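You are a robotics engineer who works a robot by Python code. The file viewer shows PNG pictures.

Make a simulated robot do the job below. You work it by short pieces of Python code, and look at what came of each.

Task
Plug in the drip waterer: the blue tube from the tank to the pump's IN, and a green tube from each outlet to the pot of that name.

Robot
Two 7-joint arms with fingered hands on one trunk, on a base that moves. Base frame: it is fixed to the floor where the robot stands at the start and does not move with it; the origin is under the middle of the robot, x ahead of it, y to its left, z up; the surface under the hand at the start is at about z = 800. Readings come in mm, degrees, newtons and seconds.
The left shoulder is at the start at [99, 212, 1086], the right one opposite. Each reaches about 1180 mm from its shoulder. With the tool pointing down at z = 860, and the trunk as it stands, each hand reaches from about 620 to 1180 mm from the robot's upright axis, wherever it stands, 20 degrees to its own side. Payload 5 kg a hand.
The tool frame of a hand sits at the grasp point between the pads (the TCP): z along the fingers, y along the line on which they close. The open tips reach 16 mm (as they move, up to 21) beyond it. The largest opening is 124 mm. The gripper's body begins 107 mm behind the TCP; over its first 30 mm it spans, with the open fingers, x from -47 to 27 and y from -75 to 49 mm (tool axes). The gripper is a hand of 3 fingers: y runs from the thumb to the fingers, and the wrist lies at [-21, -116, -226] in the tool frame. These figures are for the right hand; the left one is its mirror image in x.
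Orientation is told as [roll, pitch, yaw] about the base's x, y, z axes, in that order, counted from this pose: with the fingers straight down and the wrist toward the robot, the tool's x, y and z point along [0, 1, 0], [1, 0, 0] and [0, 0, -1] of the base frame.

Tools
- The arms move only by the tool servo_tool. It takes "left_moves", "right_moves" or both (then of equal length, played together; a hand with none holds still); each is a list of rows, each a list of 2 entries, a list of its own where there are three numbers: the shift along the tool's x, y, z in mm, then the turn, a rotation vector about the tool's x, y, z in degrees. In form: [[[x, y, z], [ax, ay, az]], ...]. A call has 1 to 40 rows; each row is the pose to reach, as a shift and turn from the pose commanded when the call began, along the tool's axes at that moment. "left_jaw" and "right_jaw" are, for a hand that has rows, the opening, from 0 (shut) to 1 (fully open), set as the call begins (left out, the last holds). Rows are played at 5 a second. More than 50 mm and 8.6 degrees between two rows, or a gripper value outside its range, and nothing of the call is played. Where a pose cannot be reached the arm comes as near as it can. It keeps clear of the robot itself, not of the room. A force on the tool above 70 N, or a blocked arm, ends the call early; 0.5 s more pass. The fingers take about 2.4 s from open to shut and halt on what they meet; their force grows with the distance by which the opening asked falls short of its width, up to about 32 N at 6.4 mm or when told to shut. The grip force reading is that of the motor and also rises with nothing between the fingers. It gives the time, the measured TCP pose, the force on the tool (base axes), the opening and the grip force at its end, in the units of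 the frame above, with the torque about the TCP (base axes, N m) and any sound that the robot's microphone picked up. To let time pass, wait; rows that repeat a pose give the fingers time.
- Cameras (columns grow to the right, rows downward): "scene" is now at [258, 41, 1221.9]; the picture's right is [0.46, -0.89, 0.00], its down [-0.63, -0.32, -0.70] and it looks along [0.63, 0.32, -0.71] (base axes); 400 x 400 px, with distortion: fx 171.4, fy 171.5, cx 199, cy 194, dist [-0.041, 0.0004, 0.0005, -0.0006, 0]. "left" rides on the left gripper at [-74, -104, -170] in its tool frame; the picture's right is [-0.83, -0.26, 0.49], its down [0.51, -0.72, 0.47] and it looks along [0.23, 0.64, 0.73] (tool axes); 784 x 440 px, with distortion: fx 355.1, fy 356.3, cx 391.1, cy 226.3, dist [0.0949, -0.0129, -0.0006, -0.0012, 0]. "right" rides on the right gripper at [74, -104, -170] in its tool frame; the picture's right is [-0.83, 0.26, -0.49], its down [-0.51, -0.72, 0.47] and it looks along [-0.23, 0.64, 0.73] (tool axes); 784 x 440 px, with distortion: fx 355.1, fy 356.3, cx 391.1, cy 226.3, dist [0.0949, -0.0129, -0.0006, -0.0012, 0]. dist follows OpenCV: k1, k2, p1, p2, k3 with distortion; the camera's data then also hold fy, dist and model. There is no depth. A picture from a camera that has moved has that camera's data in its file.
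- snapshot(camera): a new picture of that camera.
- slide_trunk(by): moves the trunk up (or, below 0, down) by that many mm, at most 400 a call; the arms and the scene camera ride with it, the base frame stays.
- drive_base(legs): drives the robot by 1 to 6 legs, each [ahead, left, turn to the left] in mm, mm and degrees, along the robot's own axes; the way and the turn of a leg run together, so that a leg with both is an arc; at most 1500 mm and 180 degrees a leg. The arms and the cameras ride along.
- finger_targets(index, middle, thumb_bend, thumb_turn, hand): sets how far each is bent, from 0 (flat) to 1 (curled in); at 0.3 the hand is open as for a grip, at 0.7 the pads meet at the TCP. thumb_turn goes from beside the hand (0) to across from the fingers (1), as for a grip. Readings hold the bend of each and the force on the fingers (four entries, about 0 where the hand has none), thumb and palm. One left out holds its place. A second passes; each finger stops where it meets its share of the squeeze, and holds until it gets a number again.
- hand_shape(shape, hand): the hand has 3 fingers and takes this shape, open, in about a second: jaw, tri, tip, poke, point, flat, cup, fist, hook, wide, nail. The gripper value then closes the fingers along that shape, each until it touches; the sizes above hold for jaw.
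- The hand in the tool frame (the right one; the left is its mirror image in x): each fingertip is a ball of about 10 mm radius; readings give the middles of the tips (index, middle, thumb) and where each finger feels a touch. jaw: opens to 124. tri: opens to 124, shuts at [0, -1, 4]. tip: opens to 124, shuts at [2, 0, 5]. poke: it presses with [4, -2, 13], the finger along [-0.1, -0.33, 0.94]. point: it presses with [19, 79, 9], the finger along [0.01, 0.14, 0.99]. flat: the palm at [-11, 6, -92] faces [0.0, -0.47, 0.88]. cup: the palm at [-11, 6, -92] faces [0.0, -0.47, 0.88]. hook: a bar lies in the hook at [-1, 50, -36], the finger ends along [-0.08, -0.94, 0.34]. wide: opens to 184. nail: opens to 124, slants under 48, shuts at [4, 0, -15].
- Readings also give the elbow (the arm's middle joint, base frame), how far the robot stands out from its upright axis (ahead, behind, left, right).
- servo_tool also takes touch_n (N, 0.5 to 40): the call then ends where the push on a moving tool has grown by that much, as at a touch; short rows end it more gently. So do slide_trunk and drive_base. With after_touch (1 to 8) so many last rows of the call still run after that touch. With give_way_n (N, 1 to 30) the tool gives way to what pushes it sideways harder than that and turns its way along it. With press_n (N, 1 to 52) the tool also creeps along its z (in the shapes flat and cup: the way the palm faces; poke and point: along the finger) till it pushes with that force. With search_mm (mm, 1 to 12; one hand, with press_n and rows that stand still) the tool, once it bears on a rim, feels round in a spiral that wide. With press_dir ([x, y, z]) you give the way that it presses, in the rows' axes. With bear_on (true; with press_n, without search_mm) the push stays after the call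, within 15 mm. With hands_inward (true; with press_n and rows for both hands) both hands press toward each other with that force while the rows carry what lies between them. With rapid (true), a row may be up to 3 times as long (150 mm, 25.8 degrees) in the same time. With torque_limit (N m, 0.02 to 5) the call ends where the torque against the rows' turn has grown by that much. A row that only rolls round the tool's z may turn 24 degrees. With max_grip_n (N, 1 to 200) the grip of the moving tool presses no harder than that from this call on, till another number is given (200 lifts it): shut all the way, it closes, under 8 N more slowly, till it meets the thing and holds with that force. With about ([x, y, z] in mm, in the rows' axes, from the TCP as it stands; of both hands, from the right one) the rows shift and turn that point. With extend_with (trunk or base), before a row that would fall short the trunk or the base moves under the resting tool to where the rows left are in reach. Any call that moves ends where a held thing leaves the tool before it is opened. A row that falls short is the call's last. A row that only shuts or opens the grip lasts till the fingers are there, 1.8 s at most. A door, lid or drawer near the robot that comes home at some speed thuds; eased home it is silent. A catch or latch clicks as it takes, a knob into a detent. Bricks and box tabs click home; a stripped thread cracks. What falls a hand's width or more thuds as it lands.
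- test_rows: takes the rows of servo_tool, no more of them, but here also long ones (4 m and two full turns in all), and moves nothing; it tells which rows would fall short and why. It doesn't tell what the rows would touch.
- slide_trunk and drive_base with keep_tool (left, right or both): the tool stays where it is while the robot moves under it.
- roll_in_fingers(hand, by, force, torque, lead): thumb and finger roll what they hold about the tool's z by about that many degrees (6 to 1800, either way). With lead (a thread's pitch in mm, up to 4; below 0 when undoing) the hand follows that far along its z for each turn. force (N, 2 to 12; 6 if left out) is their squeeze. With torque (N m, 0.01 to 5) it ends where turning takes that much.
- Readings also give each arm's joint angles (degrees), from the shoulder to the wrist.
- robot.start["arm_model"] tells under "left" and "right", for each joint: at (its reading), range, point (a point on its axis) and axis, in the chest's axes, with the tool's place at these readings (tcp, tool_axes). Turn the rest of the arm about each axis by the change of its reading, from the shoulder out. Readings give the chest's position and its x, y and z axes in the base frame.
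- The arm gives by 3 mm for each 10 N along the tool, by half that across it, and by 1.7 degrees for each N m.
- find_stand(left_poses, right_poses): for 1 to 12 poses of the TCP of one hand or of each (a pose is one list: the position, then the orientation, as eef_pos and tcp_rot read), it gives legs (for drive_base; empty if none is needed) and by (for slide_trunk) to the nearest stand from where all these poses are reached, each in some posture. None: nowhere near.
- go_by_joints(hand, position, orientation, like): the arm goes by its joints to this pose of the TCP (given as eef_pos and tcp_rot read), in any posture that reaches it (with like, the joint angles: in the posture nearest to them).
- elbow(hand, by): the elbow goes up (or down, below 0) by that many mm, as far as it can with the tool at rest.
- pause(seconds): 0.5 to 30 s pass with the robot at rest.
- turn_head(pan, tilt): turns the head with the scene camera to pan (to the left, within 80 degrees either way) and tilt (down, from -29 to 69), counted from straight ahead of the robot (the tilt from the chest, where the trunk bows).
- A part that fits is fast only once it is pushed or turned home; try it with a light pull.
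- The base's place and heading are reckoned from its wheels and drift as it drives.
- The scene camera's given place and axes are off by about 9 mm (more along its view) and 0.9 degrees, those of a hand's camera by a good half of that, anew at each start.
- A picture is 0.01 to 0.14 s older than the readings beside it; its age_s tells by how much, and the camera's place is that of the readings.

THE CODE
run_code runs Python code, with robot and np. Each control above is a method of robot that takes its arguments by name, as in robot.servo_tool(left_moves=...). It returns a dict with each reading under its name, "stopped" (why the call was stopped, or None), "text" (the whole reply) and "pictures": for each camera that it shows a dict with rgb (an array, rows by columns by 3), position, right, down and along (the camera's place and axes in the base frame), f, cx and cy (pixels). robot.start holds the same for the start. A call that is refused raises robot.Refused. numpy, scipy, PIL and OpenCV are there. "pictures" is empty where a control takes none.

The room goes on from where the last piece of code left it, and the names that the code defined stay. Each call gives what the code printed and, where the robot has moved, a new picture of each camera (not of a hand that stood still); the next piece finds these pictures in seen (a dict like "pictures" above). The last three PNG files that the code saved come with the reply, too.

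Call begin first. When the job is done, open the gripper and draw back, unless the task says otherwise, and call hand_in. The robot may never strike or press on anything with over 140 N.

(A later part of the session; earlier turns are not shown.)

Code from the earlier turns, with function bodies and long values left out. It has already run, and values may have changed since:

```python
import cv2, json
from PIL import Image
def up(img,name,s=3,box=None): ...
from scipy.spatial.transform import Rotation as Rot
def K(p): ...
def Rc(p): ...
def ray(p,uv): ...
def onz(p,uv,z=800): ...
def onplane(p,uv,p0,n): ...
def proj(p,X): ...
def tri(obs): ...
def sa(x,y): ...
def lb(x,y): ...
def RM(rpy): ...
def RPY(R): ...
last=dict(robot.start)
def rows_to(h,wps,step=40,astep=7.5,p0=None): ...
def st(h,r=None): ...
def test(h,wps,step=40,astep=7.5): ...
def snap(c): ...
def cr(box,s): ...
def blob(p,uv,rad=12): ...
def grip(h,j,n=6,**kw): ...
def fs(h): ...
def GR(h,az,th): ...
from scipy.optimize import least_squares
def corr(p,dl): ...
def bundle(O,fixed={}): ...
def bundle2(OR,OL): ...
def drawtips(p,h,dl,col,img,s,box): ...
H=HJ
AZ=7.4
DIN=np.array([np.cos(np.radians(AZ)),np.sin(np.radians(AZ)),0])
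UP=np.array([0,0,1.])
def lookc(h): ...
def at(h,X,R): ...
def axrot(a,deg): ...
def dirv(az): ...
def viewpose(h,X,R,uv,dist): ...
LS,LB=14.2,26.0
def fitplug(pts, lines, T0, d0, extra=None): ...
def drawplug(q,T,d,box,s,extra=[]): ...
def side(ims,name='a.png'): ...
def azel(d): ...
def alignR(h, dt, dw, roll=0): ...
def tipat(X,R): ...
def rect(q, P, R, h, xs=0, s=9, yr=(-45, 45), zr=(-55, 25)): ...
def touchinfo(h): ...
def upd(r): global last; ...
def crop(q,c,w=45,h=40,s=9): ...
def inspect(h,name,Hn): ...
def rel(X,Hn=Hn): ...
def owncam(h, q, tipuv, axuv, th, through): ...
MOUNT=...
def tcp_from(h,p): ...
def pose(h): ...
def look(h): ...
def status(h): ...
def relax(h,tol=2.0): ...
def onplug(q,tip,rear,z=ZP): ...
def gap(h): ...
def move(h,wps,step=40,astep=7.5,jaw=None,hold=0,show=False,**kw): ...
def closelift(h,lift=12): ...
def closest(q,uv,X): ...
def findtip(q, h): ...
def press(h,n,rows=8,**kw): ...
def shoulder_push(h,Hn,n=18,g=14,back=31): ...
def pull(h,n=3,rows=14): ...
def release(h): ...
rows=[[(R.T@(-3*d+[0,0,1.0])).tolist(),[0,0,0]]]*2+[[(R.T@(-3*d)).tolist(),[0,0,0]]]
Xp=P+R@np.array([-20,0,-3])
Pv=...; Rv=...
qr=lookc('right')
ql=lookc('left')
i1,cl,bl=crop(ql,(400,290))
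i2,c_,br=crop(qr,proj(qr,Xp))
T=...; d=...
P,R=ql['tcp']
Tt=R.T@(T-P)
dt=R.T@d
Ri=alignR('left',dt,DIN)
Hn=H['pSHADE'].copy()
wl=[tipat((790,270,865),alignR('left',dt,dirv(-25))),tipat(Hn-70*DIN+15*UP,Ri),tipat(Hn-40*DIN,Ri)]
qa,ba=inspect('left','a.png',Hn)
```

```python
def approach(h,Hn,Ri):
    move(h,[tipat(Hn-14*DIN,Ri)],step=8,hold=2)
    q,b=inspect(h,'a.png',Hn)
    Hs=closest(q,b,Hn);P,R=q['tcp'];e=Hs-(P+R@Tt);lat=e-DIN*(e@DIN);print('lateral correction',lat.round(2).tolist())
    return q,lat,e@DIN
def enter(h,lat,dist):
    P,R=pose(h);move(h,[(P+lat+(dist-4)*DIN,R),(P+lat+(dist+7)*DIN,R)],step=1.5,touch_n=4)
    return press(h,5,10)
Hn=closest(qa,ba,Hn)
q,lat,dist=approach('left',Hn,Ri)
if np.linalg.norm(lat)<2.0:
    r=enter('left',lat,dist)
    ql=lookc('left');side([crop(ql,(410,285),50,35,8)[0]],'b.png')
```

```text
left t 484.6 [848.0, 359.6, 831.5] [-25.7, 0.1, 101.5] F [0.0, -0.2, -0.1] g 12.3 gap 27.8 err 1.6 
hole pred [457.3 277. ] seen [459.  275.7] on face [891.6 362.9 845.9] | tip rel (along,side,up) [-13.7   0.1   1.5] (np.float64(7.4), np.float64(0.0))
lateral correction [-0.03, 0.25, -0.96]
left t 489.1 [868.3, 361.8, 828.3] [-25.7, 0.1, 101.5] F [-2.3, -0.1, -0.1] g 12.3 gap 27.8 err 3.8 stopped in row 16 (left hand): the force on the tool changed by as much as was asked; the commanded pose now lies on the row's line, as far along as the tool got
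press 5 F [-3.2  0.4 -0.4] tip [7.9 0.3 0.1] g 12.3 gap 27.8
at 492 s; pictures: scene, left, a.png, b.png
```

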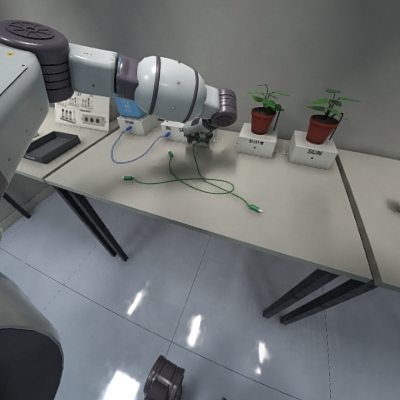

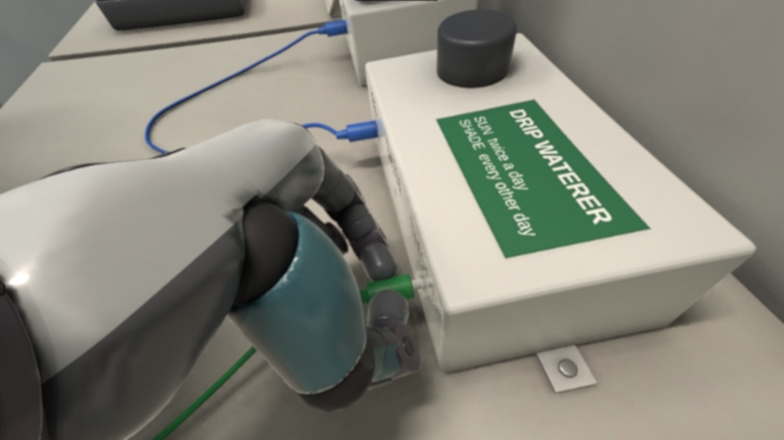

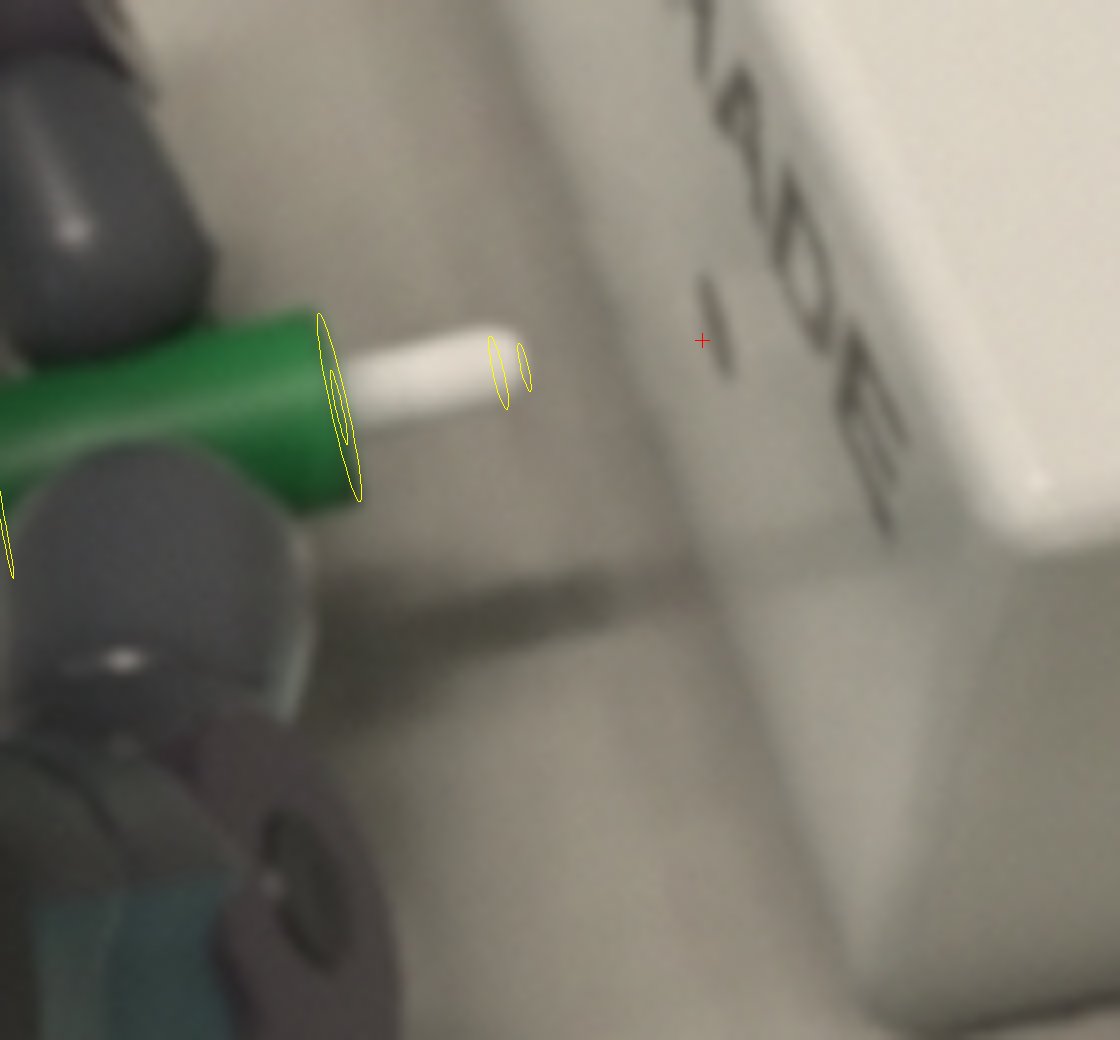

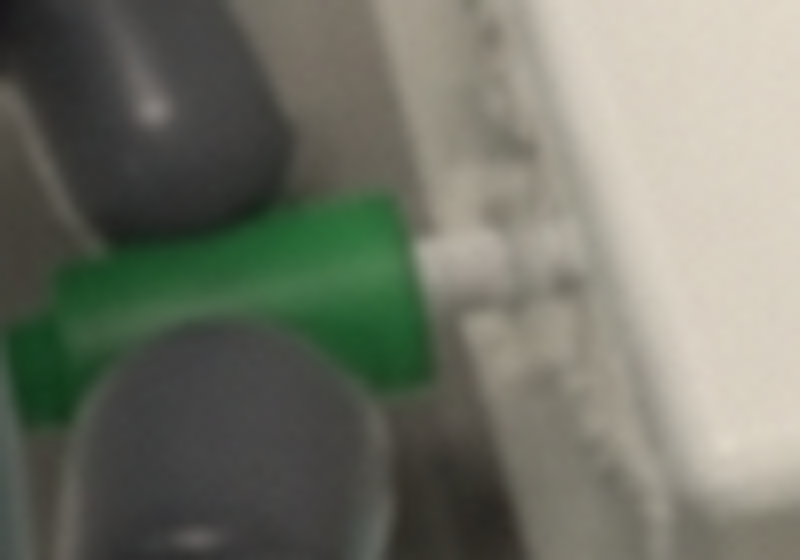

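```python
grip('left',0.0,4,max_grip_n=18)
r=press('left',15,18);touchinfo('left')
ql=lookc('left');side([crop(ql,(410,285),50,35,10)[0]])
```

```text
press 15 F [-9.5  0.1  0.5] tip [18.7  1.4 -1. ] g 17.8 gap 29.0 heard: snap
pinch [877.8 365.  845. ] touch [[-2.7, 5.2, -8.3], None, [-4.2, -8.9, -10.2]] [19.0, 0.0, 0.0, 0.0, 17.9, 0.1] tips [[-6.7, 12.1, -14.1], [-1.9, -16.4, -15.8]] w 5.0 g 17.8
at 497 s; pictures: scene, left, a.png
```

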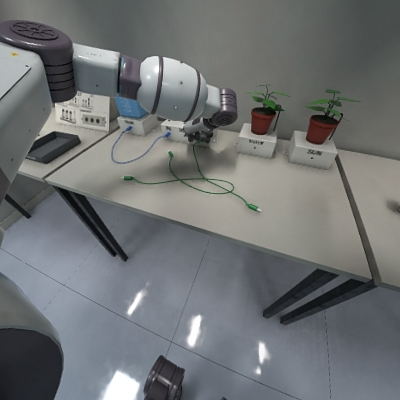

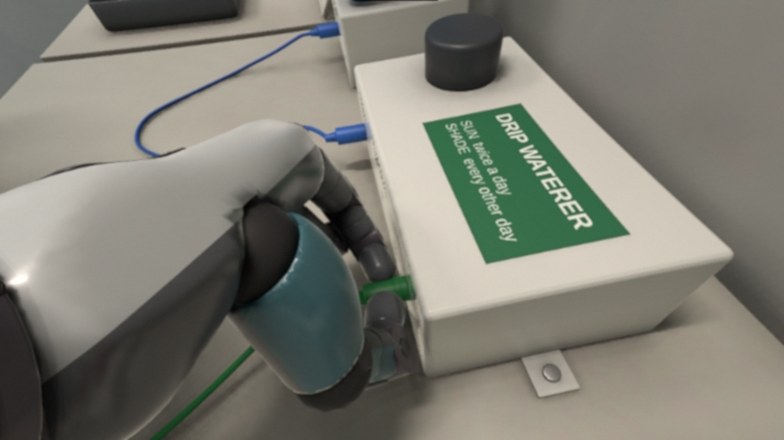

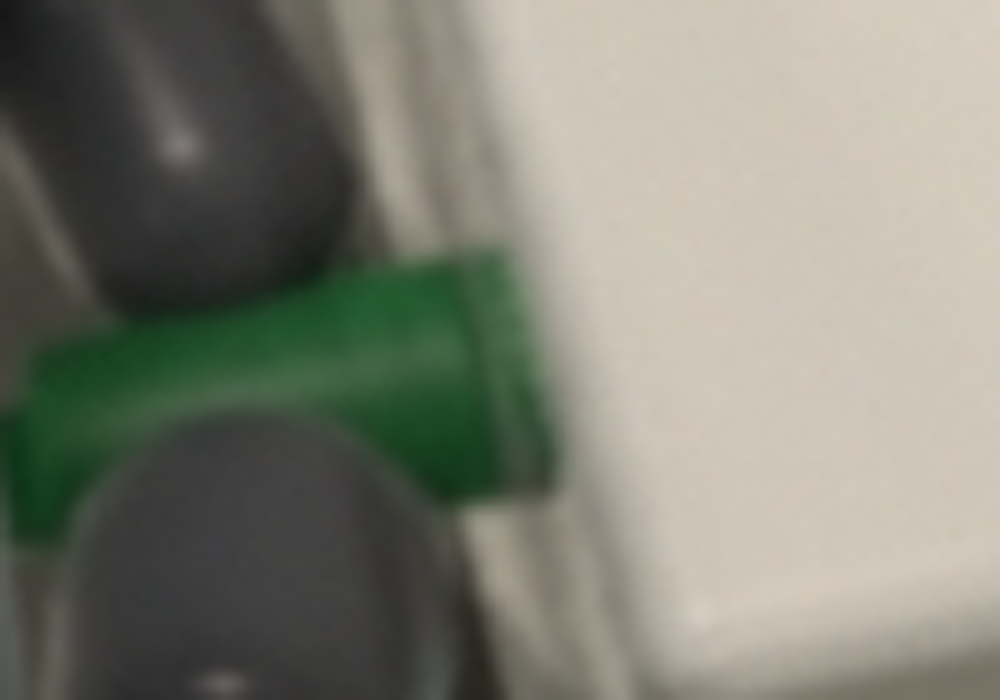

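```python
release('left')
move('left',[((740,330,960),GR('left',-50,25))])
Pv,Rv,cam=viewpose('right',(640,70,805),RM((0,0,65)),(230,220),320);print(Pv,cam)
move('right',[(Pv+[0,-40,50],Rv),(Pv,Rv)])
qr=lookc('right');i1,c_,br=crop(qr,(230,230),80,70,6);side([i1])
```

```text
left t 497.9 [879.5, 364.8, 830.3] [-25.9, 0.1, 101.4] F [-7.7, -0.9, -1.3] g 18.4 gap 29.0 err 1.9 
left t 503.7 [837.2, 359.2, 874.5] [-25.7, 0.2, 101.4] F [-0.2, 0.2, -0.1] g 0.0 gap 51.0 err 3.1 
left t 506.0 [739.8, 329.7, 959.2] [-25.3, 0.1, 39.9] F [-0.8, -0.5, 0.0] g 0.1 gap 51.0 err 0.9 
[724.  -23.1 910.9] [ 612.6  -89.3 1081.2]
right t 508.6 [723.7, -24.9, 912.7] [-0.1, 0.1, 65.1] F [0.3, 0.2, -0.5] g 0.1 gap 51.9 err 2.6
at 509 s; pictures: scene, right, left, a.png
```

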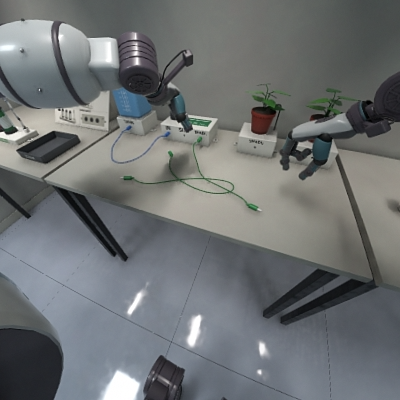

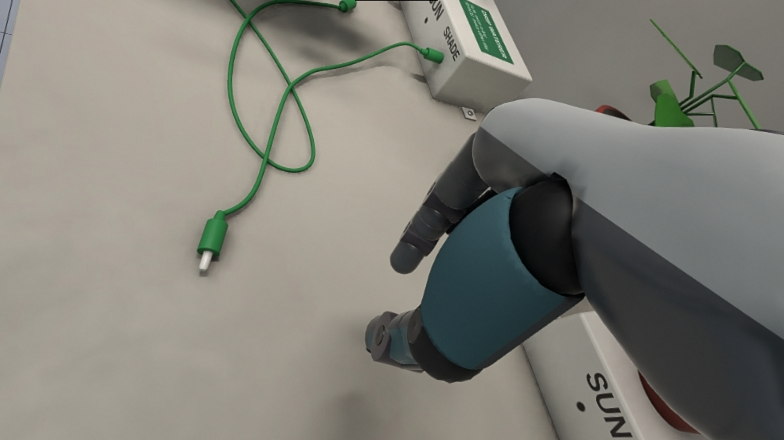

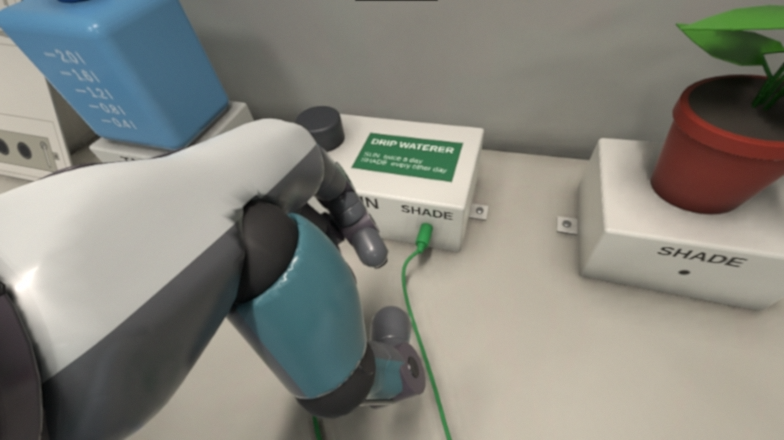

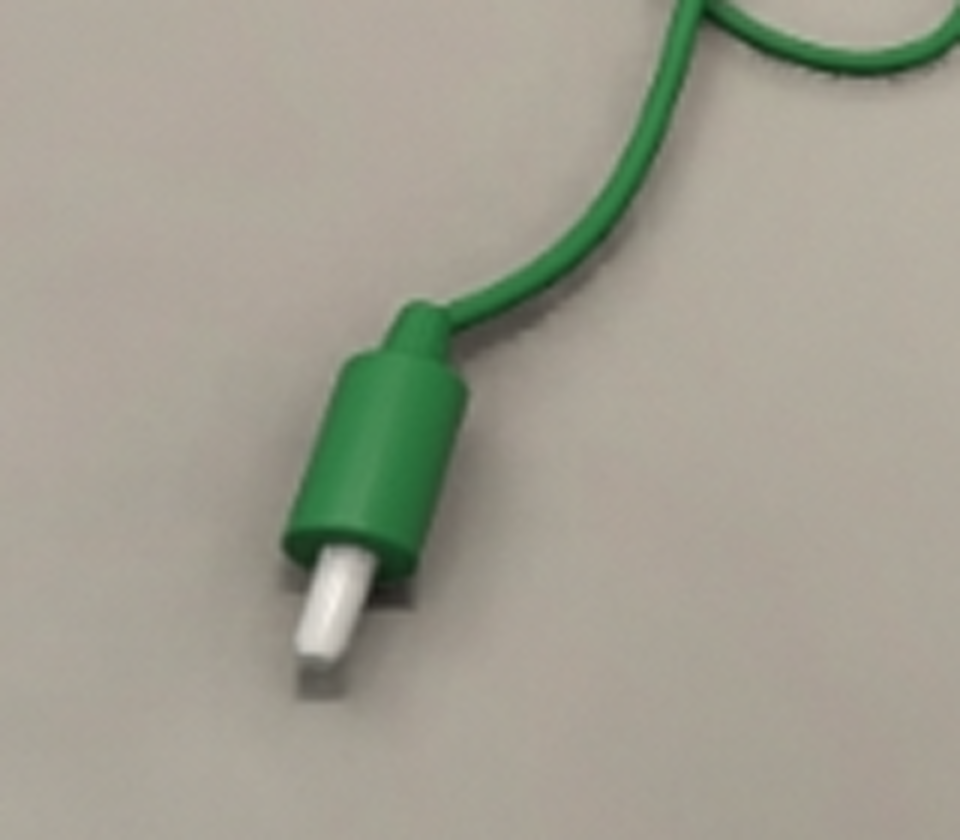

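```python
T,d=onplug(qr,c_(315,660),c_(428,312))
move('right',[((740,-120,960),RM((0,0,40))),((700,-330,1040),RM((0,0,0)))])
az=azel(d)[0];Xg=T-32*d;Rg=axrot(d,1.5)@GR('left',az,27)
wl=[at('left',(680,200,920),GR('left',-75,27)),at('left',Xg+[0,0,45],Rg)]
for roll in (0,-10,-20,10):
    Ri=axrot(DIN,roll)@GR('left',AZ+3.5,27);print('roll',roll,Ri[:,1].round(2).tolist())
    test('left',wl+[at('left',Xg+[0,0,3],Rg),at('left',Xg+[10,30,45],Rg),at('left',H['SHADE']-70*DIN,Ri),at('left',H['SHADE']-12*DIN,Ri)])
print(last['left_joint angles'],last['left_elbow'])
```

```text
tip [627.8  22.8 807.3] rear [634.5  72.8 807.3] len 50.5 az -97.6
right t 511.6 [698.3, -330.2, 1038.5] [0.1, 0.1, -0.1] F [0.1, 0.5, -0.1] g 0.1 gap 51.9 err 2.3 
roll 0 [-0.19, 0.98, 0.0]
left hand would fall short: row 25, 26, 27, 28, 29, 30 (row 25: joint 2 at its end (1 is at the shoulder); short by 6.0 mm and 3.0 degrees; another posture of the arm reaches the last pose; with extend_with the robot looks for a place from which the rows are in reach)
left fingertips at the last pose, as now bent (base frame): [[906.0, 149.0, 841.0], [879.0, 114.0, 871.0], [915.0, 98.0, 841.0]]
roll -10 [-0.19, 0.97, -0.17]
left hand would fall short: row 26, 27, 28, 29, 30 (row 26: joint 2 at its end (1 is at the shoulder); short by 5.0 mm and 2.0 degrees; another posture of the arm reaches the last pose; with extend_with the robot looks for a place from which the rows are in reach)
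left fingertips at the last pose, as now bent (base frame): [[906.0, 148.0, 837.0], [878.0, 119.0, 872.0], [915.0, 99.0, 846.0]]
roll -20 [-0.18, 0.92, -0.34]
left hand would fall short: row 28, 29, 30 (row 28: joint 2, 7 at its end (1 is at the shoulder); short by 11.0 mm and 6.0 degrees; another posture of the arm reaches the last pose; with extend_with the robot looks for a place from which the rows are in reach)
left fingertips at the last pose, as now bent (base frame): [[906.0, 147.0, 832.0], [878.0, 124.0, 871.0], [914.0, 100.0, 850.0]]
roll 10 [-0.19, 0.97, 0.17]
left hand would fall short: row 24, 25, 26, 27, 28, 29, 30 (row 24: joint 2 at its end (1 is at the shoulder); short by 6.0 mm and 3.0 degrees; another posture of the arm reaches the last pose; with extend_with the robot looks for a place from which the rows are in reach)
left fingertips at the last pose, as now bent (base frame): [[906.0, 148.0, 845.0], [880.0, 109.0, 870.0], [915.0, 99.0, 837.0]]
[-16.0, 109.2, 57.9, 123.5, 61.3, -66.9, 107.2] [263.0, 653.3, 1170.3]
at 512 s; pictures: scene, right
```

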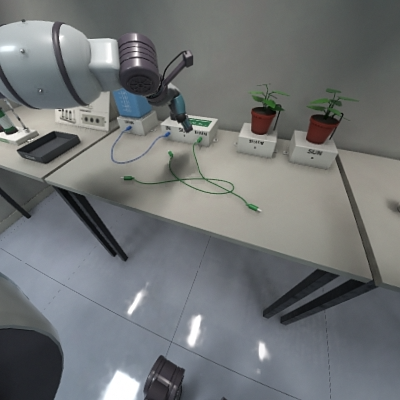

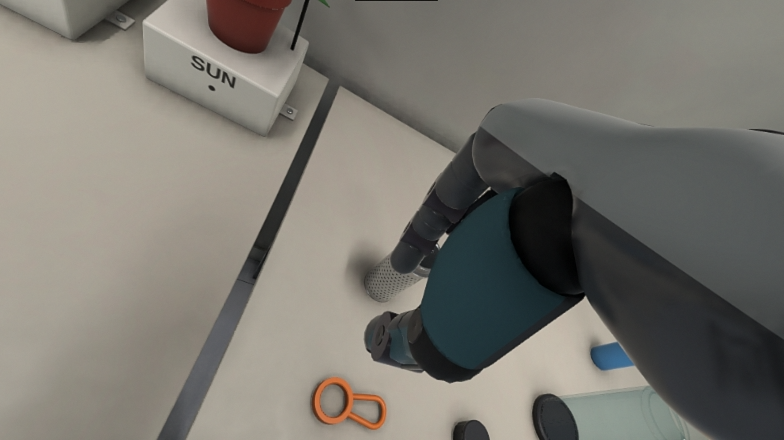

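```python
Rm=GR('left',-70,27)
move('left',[((620,380,1080),Rm)]);print(last['left_joint angles'],last['left_elbow'])
try:
    r=upd(robot.go_by_joints(hand='left',position=[640,300,1080],orientation=RPY(Rm).tolist(),like=[130,55,-95,125,60,-60,110]))
    print(r['text'].split('right_eef')[0][-200:],r['stopped'],r['left_eef_pos'])
except robot.Refused as e: print('refused',e)
Ri=GR('left',AZ+3.5,27)
test('left',wl+[at('left',Xg+[0,0,3],Rg),at('left',Xg+[10,30,45],Rg),at('left',H['SHADE']-70*DIN,Ri),at('left',H['SHADE']-12*DIN,Ri)])
```

```text
left t 513.2 [622.6, 377.5, 1079.4] [-26.9, -0.1, 20.0] F [0.3, -0.4, -0.3] g 0.1 gap 50.1 err 3.7 
[-0.1, 90.9, 64.6, 126.1, 86.7, -72.1, 68.6] [139.8, 689.2, 1096.4]
0, 0.0, 0.1, 0.0]
left_fingertips: [[-2.6, 24.8, -14.8], [11.2, -4.4, -56.3], [-3.0, -25.3, -15.8]]
left_joint angles: [-25.1, 99.6, 91.4, 127.9, 84.0, -74.2, 79.8]
left_elbow: [206.9, 677.6, 1115.1]
 None [639.3, 300.7, 1080.8]
left hand would fall short: row 27, 28, 29, 30, 31, 32 (row 27: joint 2 at its end (1 is at the shoulder); short by 5.0 mm and 3.0 degrees; another posture of the arm reaches the last pose; with extend_with the robot looks for a place from which the rows are in reach)
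left fingertips at the last pose, as now bent (base frame): [[906.0, 149.0, 840.0], [879.0, 115.0, 870.0], [914.0, 100.0, 840.0]]
at 522 s; pictures: scene, left
```

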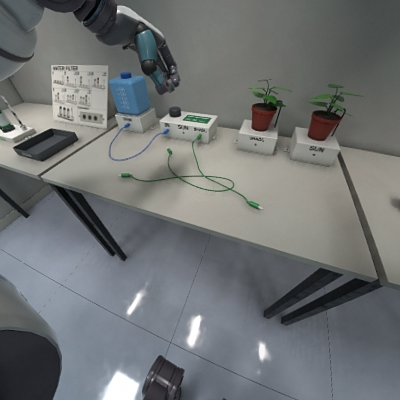

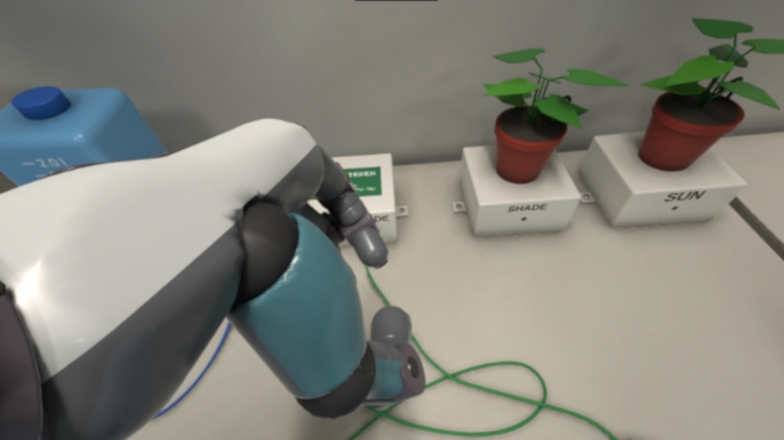

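```python
AM=robot.start['arm_model']
def fk(h,qd):
    m=AM[h];R=np.eye(3);t=np.zeros(3);pts=[]
    for i in range(7):
        p=np.array(m['point'][i]);Ri_=axrot(m['axis'][i],qd[i]-m['at'][i]);pts.append(R@p+t)
        t=R@(p-Ri_@p)+t;R=R@Ri_
    C=np.array(last['chest axes']).T;c=np.array(last['chest position'])
    return C@(R@np.array(m['tcp'])+t)+c,C@R@np.array(m['tool_axes']).T,[C@p+c for p in pts]
P,R,_=fk('left',last['left_joint angles']);print(P,RPY(R),last['left_eef_pos'],last['left_tcp_rot'],last['chest position'])
def ik(h,P,R,q0,w=0.02):
    lo,hi=np.array(AM[h]['range']).T
    def f(q):
        p,r,_=fk(h,q);return np.concatenate([p-P,Rot.from_matrix(r.T@R).as_rotvec(degrees=True)*3,(q-q0)*w])
    s=least_squares(f,np.clip(q0,lo+3,hi-3),bounds=(lo+2,hi-2));return s.x,np.abs(s.fun[:6]).max(),fk(h,s.x)[2][3]
for nm,(P,R) in dict(free=(np.array([700,250,1000.]),Rm),pick=at('left',Xg+[0,0,3],Rg),ins=at('left',H['SHADE']-12*DIN,Ri)).items():
    for q0 in ([130,55,-95,125,60,-60,110],[150,60,-120,125,60,-60,130],[110,20,-70,100,60,-60,130]):
        print(nm,*ik('left',P,R,np.array(q0,float)))
```

```text
[ 640.9  301.2 1079.6] [-27.1   0.3  20.1] [639.3, 300.7, 1080.8] [-27.2, 0.2, 20.0] [89.4, 0.0, 1071.9]
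free [141.9  73.1 -87.6 126.8  71.5 -68.2  87.6] 0.004535676137193793 [ 272.7  659.1 1104.3]
free [ 163.9   71.9 -112.6  126.8   73.5  -61.4   90. ] 0.008308297893294367 [ 258.3  656.2 1155.6]
free [120.3  71.4 -63.1 126.8  69.3 -75.1  85. ] 0.005987983501274511 [ 288.9  654.9 1053. ]
pick [ 126.5   58.5 -100.5  133.4   46.1  -48.8   92.7] 0.0036224503793855544 [ 385.3  601.1 1048.5]
pick [ 146.6   53.9 -123.6  133.4   40.9  -39.9  106. ] 0.005203238463841772 [ 401.   580.7 1141.2]
pick [110.8  58.7 -82.7 133.4  47.8 -55.2  85.1] 0.007321449468908621 [373.7 602.1 984. ]
ins [ 130.4   20.8  -99.9   81.    59.  -109.8  166. ] 0.010822705727431232 [ 564.7  348.7 1077.4]
ins [ 138.9   18.4 -113.3   81.    70.  -101.7  170. ] 0.011880653901630478 [ 563.2  331.7 1138.3]
ins [ 126.7   21.2  -94.1   81.    53.9 -113.   163.7] 0.010222171662525552 [ 564.1  351.8 1050.7]
at 522 s; pictures: none, as the robot has not moved
```

```python
Pf=np.array([680,280,1080.]);qd,e,el=ik('left',Pf,Rm,np.array([142,73,-88,127,71,-68,88.]));print(qd,e)
q0=np.array(last['left_joint angles']);print([fk('left',q0+(qd-q0)*s)[0] for s in np.linspace(0,1,7)])
try:
    r=upd(robot.go_by_joints(hand='left',position=Pf.tolist(),orientation=RPY(Rm).tolist(),like=qd.round(1).tolist()))
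    print(r['left_joint angles'],r['stopped'],r['left_eef_pos'],r['chest position'])
except robot.Refused as e: print('refused',e)
test('left',wl+[at('left',Xg+[0,0,3],Rg),at('left',Xg+[10,30,45],Rg),at('left',H['SHADE']-70*DIN,Ri),at('left',H['SHADE']-12*DIN,Ri)])
```

```text
[148.1  75.  -83.4 124.2  81.  -74.3  81.2] 0.0025610905458847387
[array([ 640.9,  301.2, 1079.6]), array([ 634.4,  357.7, 1082.3]), array([ 630.4,  391.9, 1073.5]), array([ 637.6,  389.6, 1060.9]), array([ 654.1,  354.8, 1056.2]), array([ 670.2,  308.4, 1063.7]), array([ 680.,  280., 1080.])]
[8.2, 108.5, 49.6, 124.3, 85.8, -60.8, 82.7] None [678.4, 279.8, 1081.0] [87.7, -1.2, 1076.1]
left hand would fall short: row 26, 27, 28, 29, 30, 31 (row 26: joint 2 at its end (1 is at the shoulder); short by 6.0 mm and 3.0 degrees; another posture of the arm reaches the last pose; with extend_with the robot looks for a place from which the rows are in reach)
left fingertips at the last pose, as now bent (base frame): [[906.0, 148.0, 840.0], [879.0, 113.0, 870.0], [915.0, 99.0, 841.0]]
at 532 s; pictures: scene, left
```

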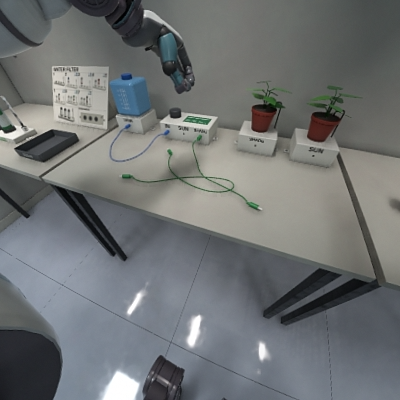

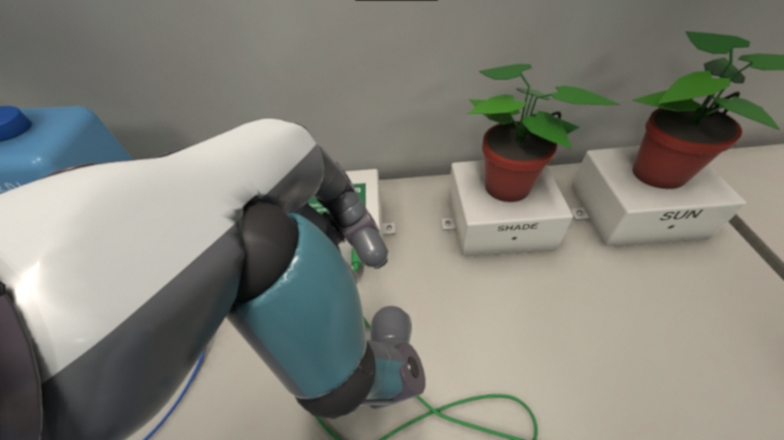

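```python
ims=[]
for pan in (-70,70):
    r=upd(robot.turn_head(pan=pan,tilt=60));ims.append(cv2.resize(snap('scene')['rgb'],None,fx=1.8,fy=1.8))
upd(robot.turn_head(pan=25,tilt=45));side(ims);print(last['stands out'],last['robot x, y, heading'])
```

```text
[757.0, 300.0, 747.0, 735.0] [-2.3, -2.2, 0.1]
at 539 s; pictures: scene, a.png
```

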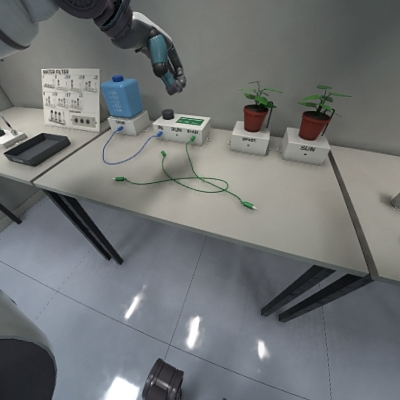

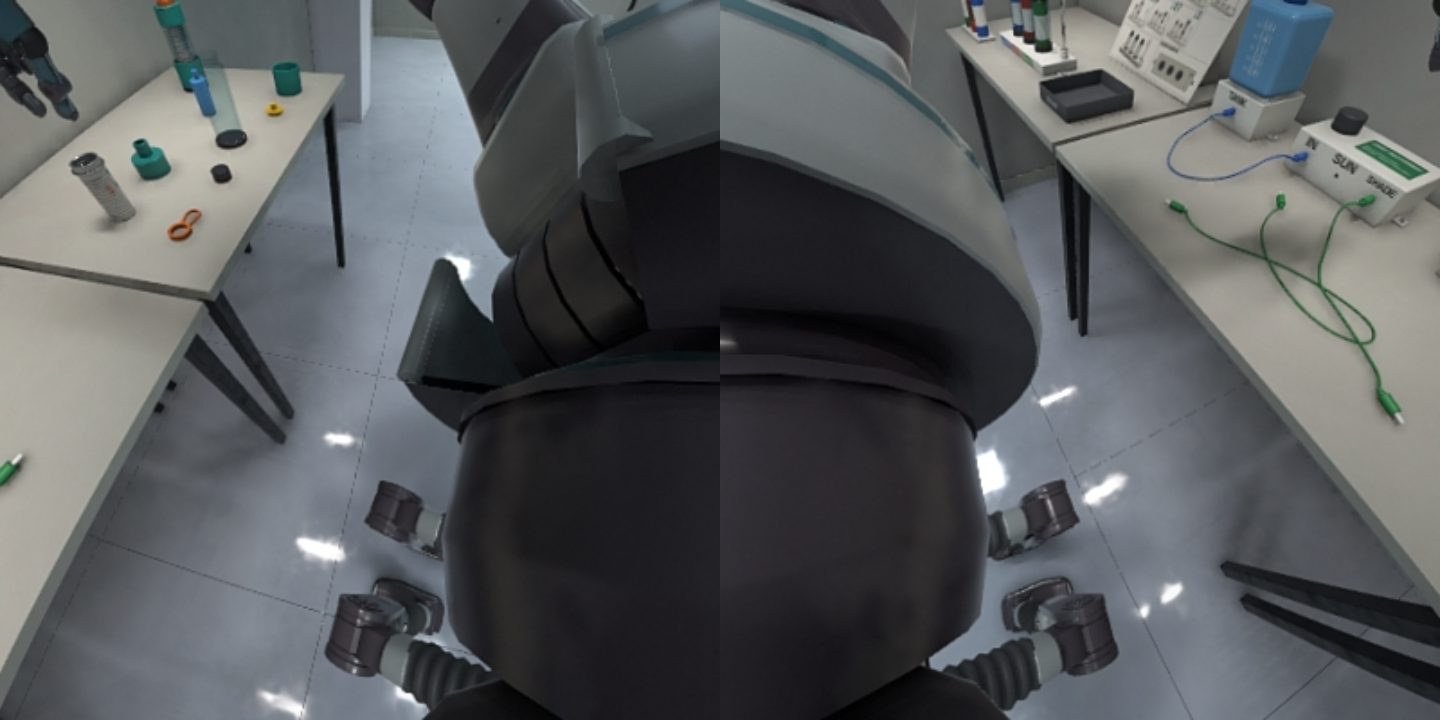

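```python
move('right',[((690,-180,1060),RM((0,0,10)))])
move('left',[((660,400,1040),Rm)])
r=upd(robot.drive_base(legs=[[10,-220,0]]));print(r['stopped'],r['robot x, y, heading'],r['left_eef_pos'],r['right_eef_pos'],r['chest position'])
ql=lookc('left')
for n in ('SHADE','SUN','pSHADE','pSUN'): print(n,proj(ql,H[n]))
Image.fromarray(ql['rgb']).save('a.png')
```

```text
right t 540.7 [689.7, -181.0, 1059.3] [0.3, 0.2, 10.0] F [0.1, 0.5, -0.2] g 0.0 gap 51.9 err 1.3 
left t 542.1 [658.9, 397.6, 1040.1] [-27.2, -0.1, 20.2] F [-0.6, -0.2, -0.1] g 0.1 gap 50.1 err 2.6 
None [12.3, -219.1, 0.1] [666.7, 182.4, 1039.9] [698.0, -397.3, 1058.6] [95.9, -217.1, 1077.9]
SHADE [450.2 212.7]
SUN [604.7 201.3]
pSHADE [288.9 223.6]
pSUN [234.1 227.1]
at 545 s; pictures: scene, right, left, a.png
```

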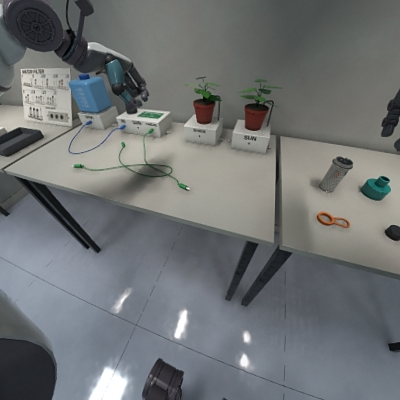

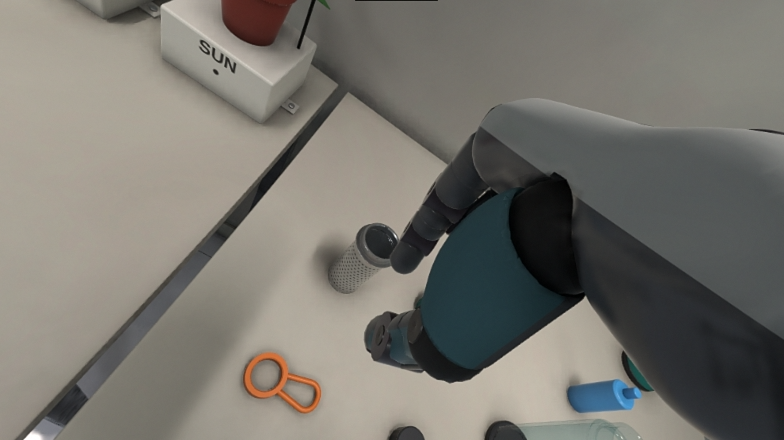

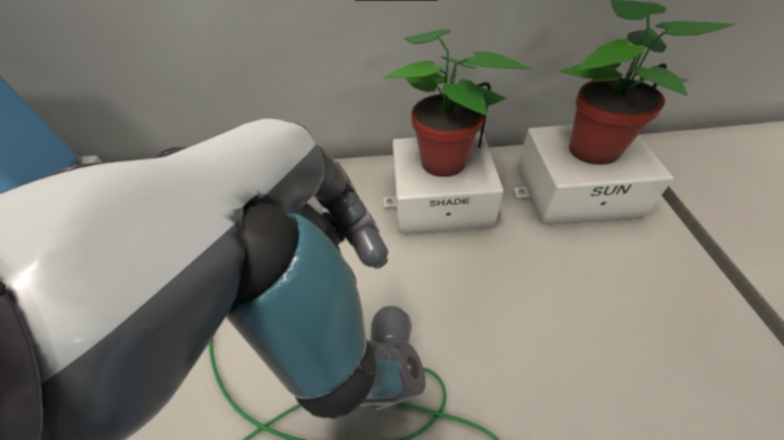

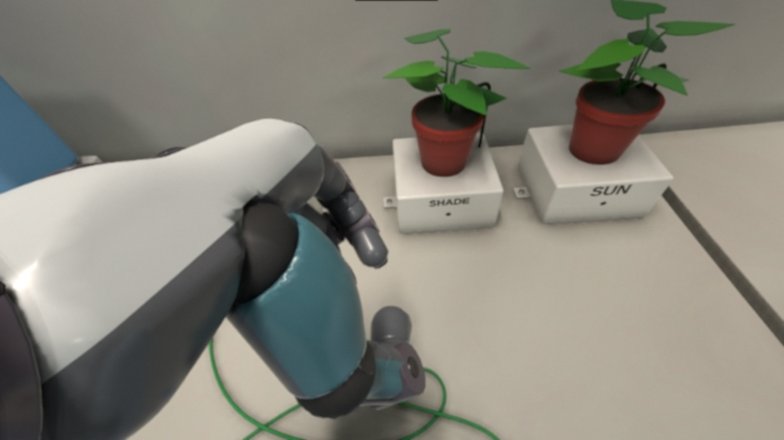

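```python
dr=[onz(ql,blob(ql,uv,5),H[n][2])-H[n] for n,uv in [('SHADE',(448,214)),('SUN',(603,203))]];print(dr)
drift=np.mean(dr,0);H0={k:v.copy() for k,v in H.items()};H={k:v+drift for k,v in H0.items()}
T=T+drift;Xg=T-32*d
wl=[at('left',Xg+[0,0,90],Rg),at('left',Xg+[0,0,45],Rg)]
test('left',wl+[at('left',Xg+[0,0,3],Rg),at('left',Xg+[10,30,45],Rg),at('left',H['SHADE']-70*DIN,Ri),at('left',H['SHADE']-12*DIN,Ri)])
move('left',wl,jaw=0.21);move('left',[at('left',Xg+[0,0,20],Rg)],hold=2)
ql=lookc('left'); side([drawplug(ql,T,d,(340,230,470,350),7)])
```

```text
[array([-2.4,  3.6,  0. ]), array([-3.4,  3.3,  0. ])]
every row is in reach
left fingertips at the last pose, as now bent (base frame): [[904.0, 153.0, 841.0], [876.0, 118.0, 871.0], [912.0, 103.0, 841.0]]
left t 547.5 [631.0, 53.3, 835.9] [-27.1, -1.4, -7.4] F [0.0, 0.5, -0.2] g 0.0 gap 47.3 err 1.9 
left t 548.2 [628.5, 51.5, 812.3] [-26.8, -1.8, -7.6] F [-0.1, -0.2, -0.8] g 0.0 gap 47.3 err 3.2
at 549 s; pictures: scene, left, a.png
```

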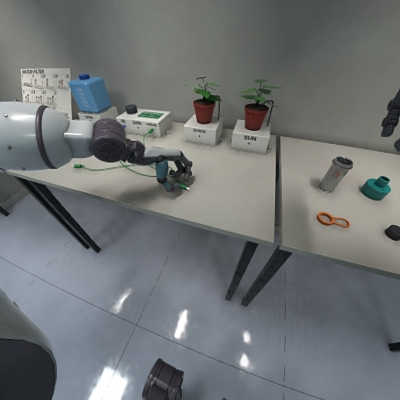

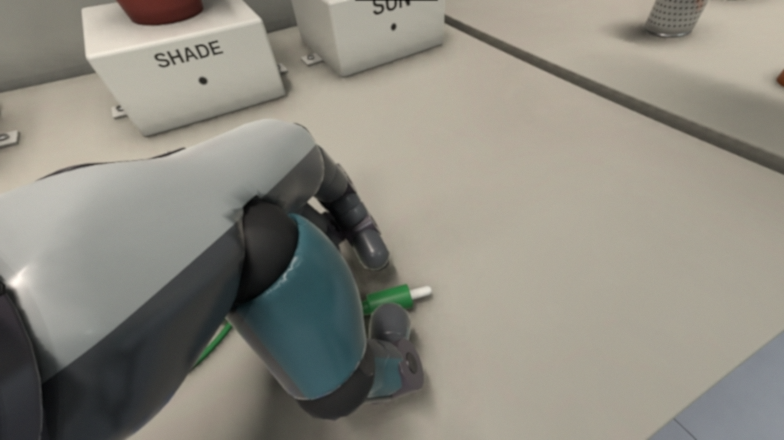

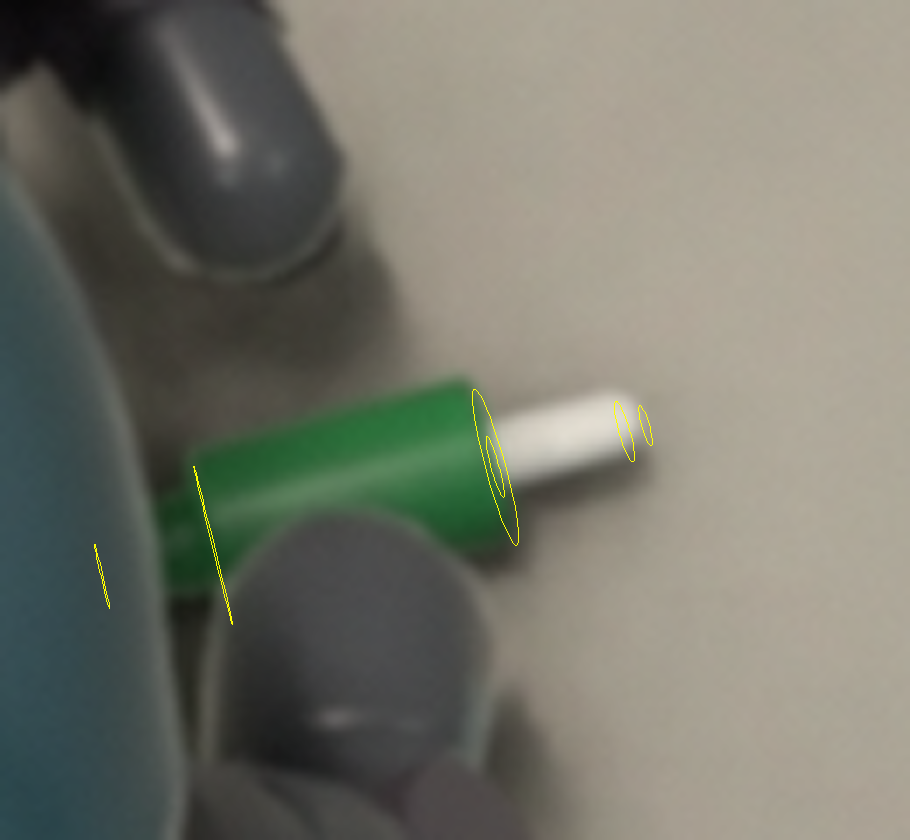

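```python
move('left',[at('left',Xg+[0,0,9],Rg),at('left',Xg+[0,0,-1],Rg)],step=2,touch_n=2.5);touchinfo('left')
closelift('left')
P,R=pose('left');move('left',[(P+[25,25,30],axrot(UP,20)@R)],step=10,astep=4)
P,R=pose('left');Xp=P+R@np.array([-20,0,-3]);print(Xp)
Pv,Rv,cam=viewpose('right',Xp,RM((0,-30,60)),(200,200),270);print(Pv,cam,Pv+Rv@np.array([-21,-116,-226]),'left cam',P+R@MOUNT['left'][0])
test('right',[((720,-200,980),RM((0,-10,40))),(Pv,Rv)])
```

```text
left t 551.5 [628.8, 52.4, 796.7] [-27.2, -1.3, -7.5] F [1.0, 0.4, 0.3] g 0.0 gap 46.9 err 6.4 stopped in row 11 (left hand): the force on the tool changed by as much as was asked; the commanded pose now lies on the row's line, as far along as the tool got
pinch [629.4  57.5 812. ] touch [None, None, [4.2, -27.2, -7.2]] [0.0, 0.0, 0.0, 0.0, 0.5, 0.0] tips [[-4.8, 23.1, -15.5], [-3.7, -23.8, -16.9]] w 27.2 g 0.0
pinch [627.   57.3 811.2] touch [[-4.5, 4.9, -12.8], None, [-0.2, -13.3, -10.7]] [4.5, 0.1, 0.0, 0.1, 6.2, 0.0] tips [[-5.8, 12.5, -14.5], [-2.8, -17.4, -17.5]] w 8.1 g 5.1
left t 555.7 [629.2, 53.8, 807.2] [-27.2, -1.3, -7.4] F [-1.0, 0.4, -0.3] g 3.1 gap 30.6 err 1.9 
pinch [628.   58.3 822.4] touch [[-4.8, 5.4, -13.7], None, [-3.6, -8.7, -12.9]] [4.8, 0.0, 0.0, 0.0, 4.6, 0.0] tips [[-5.8, 12.5, -14.5], [-2.9, -16.5, -15.2]] w 7.5 g 5.4
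gap 29.2
left t 558.5 [652.8, 76.6, 836.5] [-27.2, -1.5, 12.1] F [0.4, -0.5, -0.1] g 6.0 gap 29.2 err 3.2 
[656.   62.9 849.2]
[743.2 -45.9 887.3] [ 591.  -163.4  981.3] [ 654.6 -241.3 1025. ] left cam [ 545.3   68.1 1019.4]
every row is in reach
right fingertips at the last pose, as now bent (base frame): [[755.0, -24.0, 896.0], [737.0, -81.0, 934.0], [733.0, -64.0, 871.0]]
at 558 s; pictures: scene, left
```

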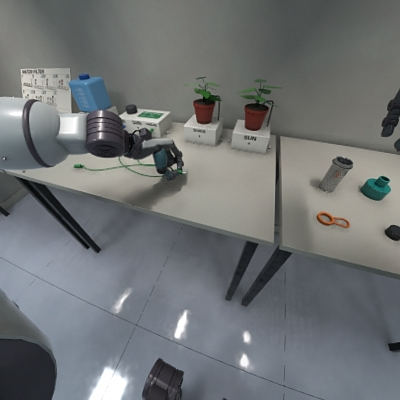

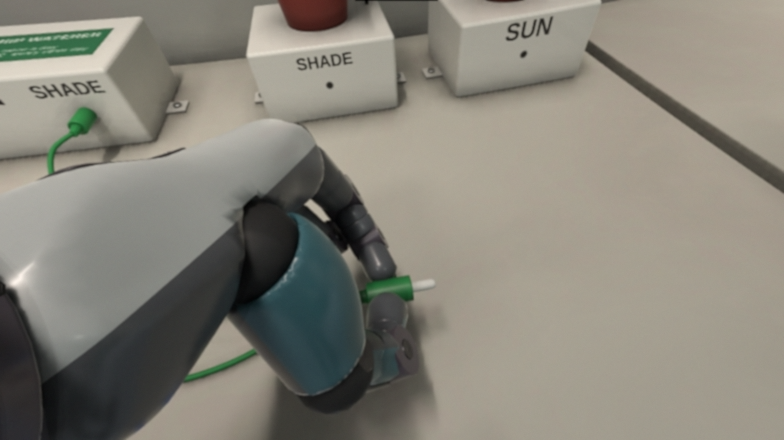

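```python
move('right',[((720,-200,980),RM((0,-10,40))),(Pv,Rv)])
qr=lookc('right');ql=lookc('left');touchinfo('left');print(last['right_elbow'])
i1,cl,bl=crop(ql,(400,290));i2,c_,br=crop(qr,proj(qr,Xp));side([i1],'a.png');side([i2],'b.png')
```

```text
right t 561.3 [742.7, -47.9, 889.2] [0.0, -29.9, 59.7] F [-0.6, -0.5, 0.3] g 0.1 gap 51.9 err 2.8 
pinch [652.5  82.8 853.4] touch [[-4.7, 4.6, -13.1], None, [-3.4, -9.5, -12.9]] [4.8, 0.0, 0.1, 0.0, 4.6, 0.0] tips [[-5.8, 12.5, -14.5], [-2.9, -16.5, -15.2]] w 7.5 g 5.0
[521.7, -660.4, 985.5]
at 562 s; pictures: scene, right, a.png, b.png
```

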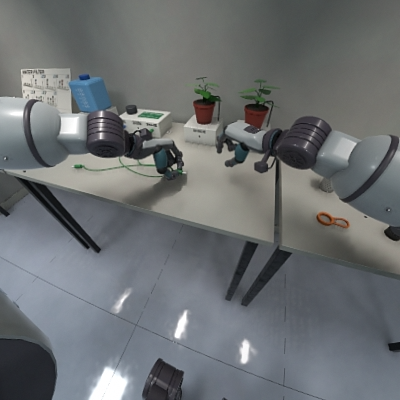

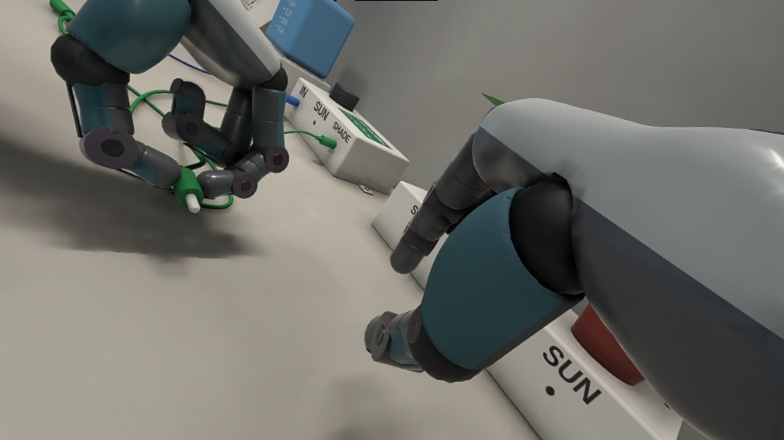

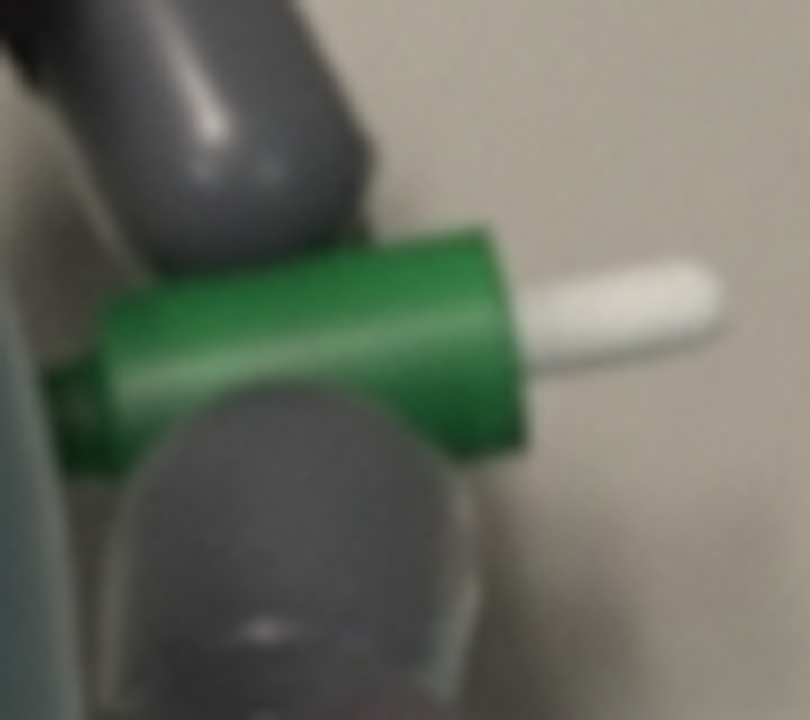

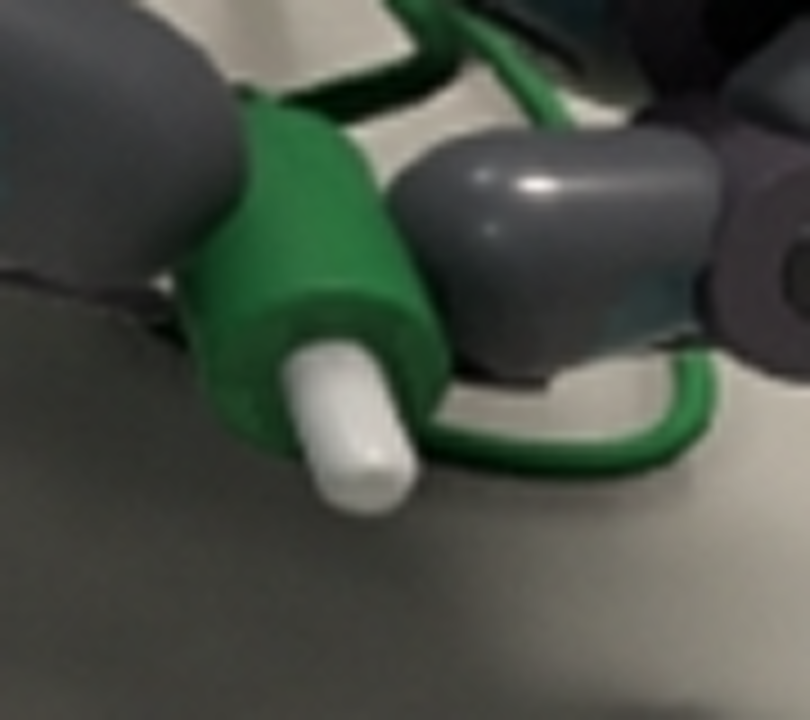

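```python
T,d=fitplug([(ql,cl(724,297),0),(qr,c_(369,487),0),(qr,c_(327,378),LS),(ql,cl(510,340),LS)],[(ql,cl(535,329)),(ql,cl(60,420)),(ql,cl(115,412))],Xp,dirv(-80))
P,R=ql['tcp'];Tt=R.T@(T-P);dt=R.T@d;print(azel(d),Tt,dt.round(3).tolist(),Tt-31*dt)
move('right',[((720,-200,980),RM((0,-10,40))),((690,-390,1060),RM((0,0,10)))]);print(last['right_elbow'])
Ri=alignR('left',dt,DIN);print(RPY(Ri));Hn=H['SHADE'].copy()
wl=[tipat((770,90,865),alignR('left',dt,dirv(-30))),tipat(Hn-80*DIN+15*UP,Ri),tipat(Hn-45*DIN,Ri)]
test('left',wl+[tipat(Hn+18*DIN,Ri)])
move('left',wl,step=15,astep=4);touchinfo('left')
qa,ba=inspect('left','a.png',Hn)
```

```text
res [-0.16, 0.07, 0.01, -0.03, 0.11, -0.02, 0.12, -0.35, 0.4, 0.13, -0.11, 0.81, -0.35] off [ 5.4 -2.3]
(np.float64(-84.5), np.float64(2.1)) [-30.   -4.2   2.9] [-0.902, -0.113, 0.416] [ -2.1  -0.7 -10. ]
right t 565.0 [691.6, -390.0, 1059.6] [0.2, -0.1, 10.1] F [-0.3, -1.1, -0.5] g 0.0 gap 51.9 err 1.6 
[392.6, -806.4, 1143.9]
[-24.7   0.  103.9]
every row is in reach
left fingertips at the last pose, as now bent (base frame): [[905.0, 140.0, 845.0], [869.0, 115.0, 887.0], [908.0, 111.0, 845.0]]
left t 571.0 [846.3, 119.4, 828.6] [-24.7, -0.1, 104.1] F [-0.4, -0.8, 0.4] g 5.4 gap 29.2 err 2.8 
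pinch [843.7 121.5 845.6] touch [[-5.1, 5.6, -13.3], None, [-2.7, -9.2, -12.9]] [5.2, 0.0, 0.1, 0.0, 5.0, 0.0] tips [[-5.8, 12.5, -14.5], [-2.9, -16.5, -15.2]] w 6.9 g 5.4
hole pred [511.2 268. ] seen [515. 267.] on face [920.1 126.7 846.5] | tip rel (along,side,up) [-45.7  -0.   -1.2] (np.float64(7.6), np.float64(-0.0))
at 571 s; pictures: scene, right, left, a.png
```

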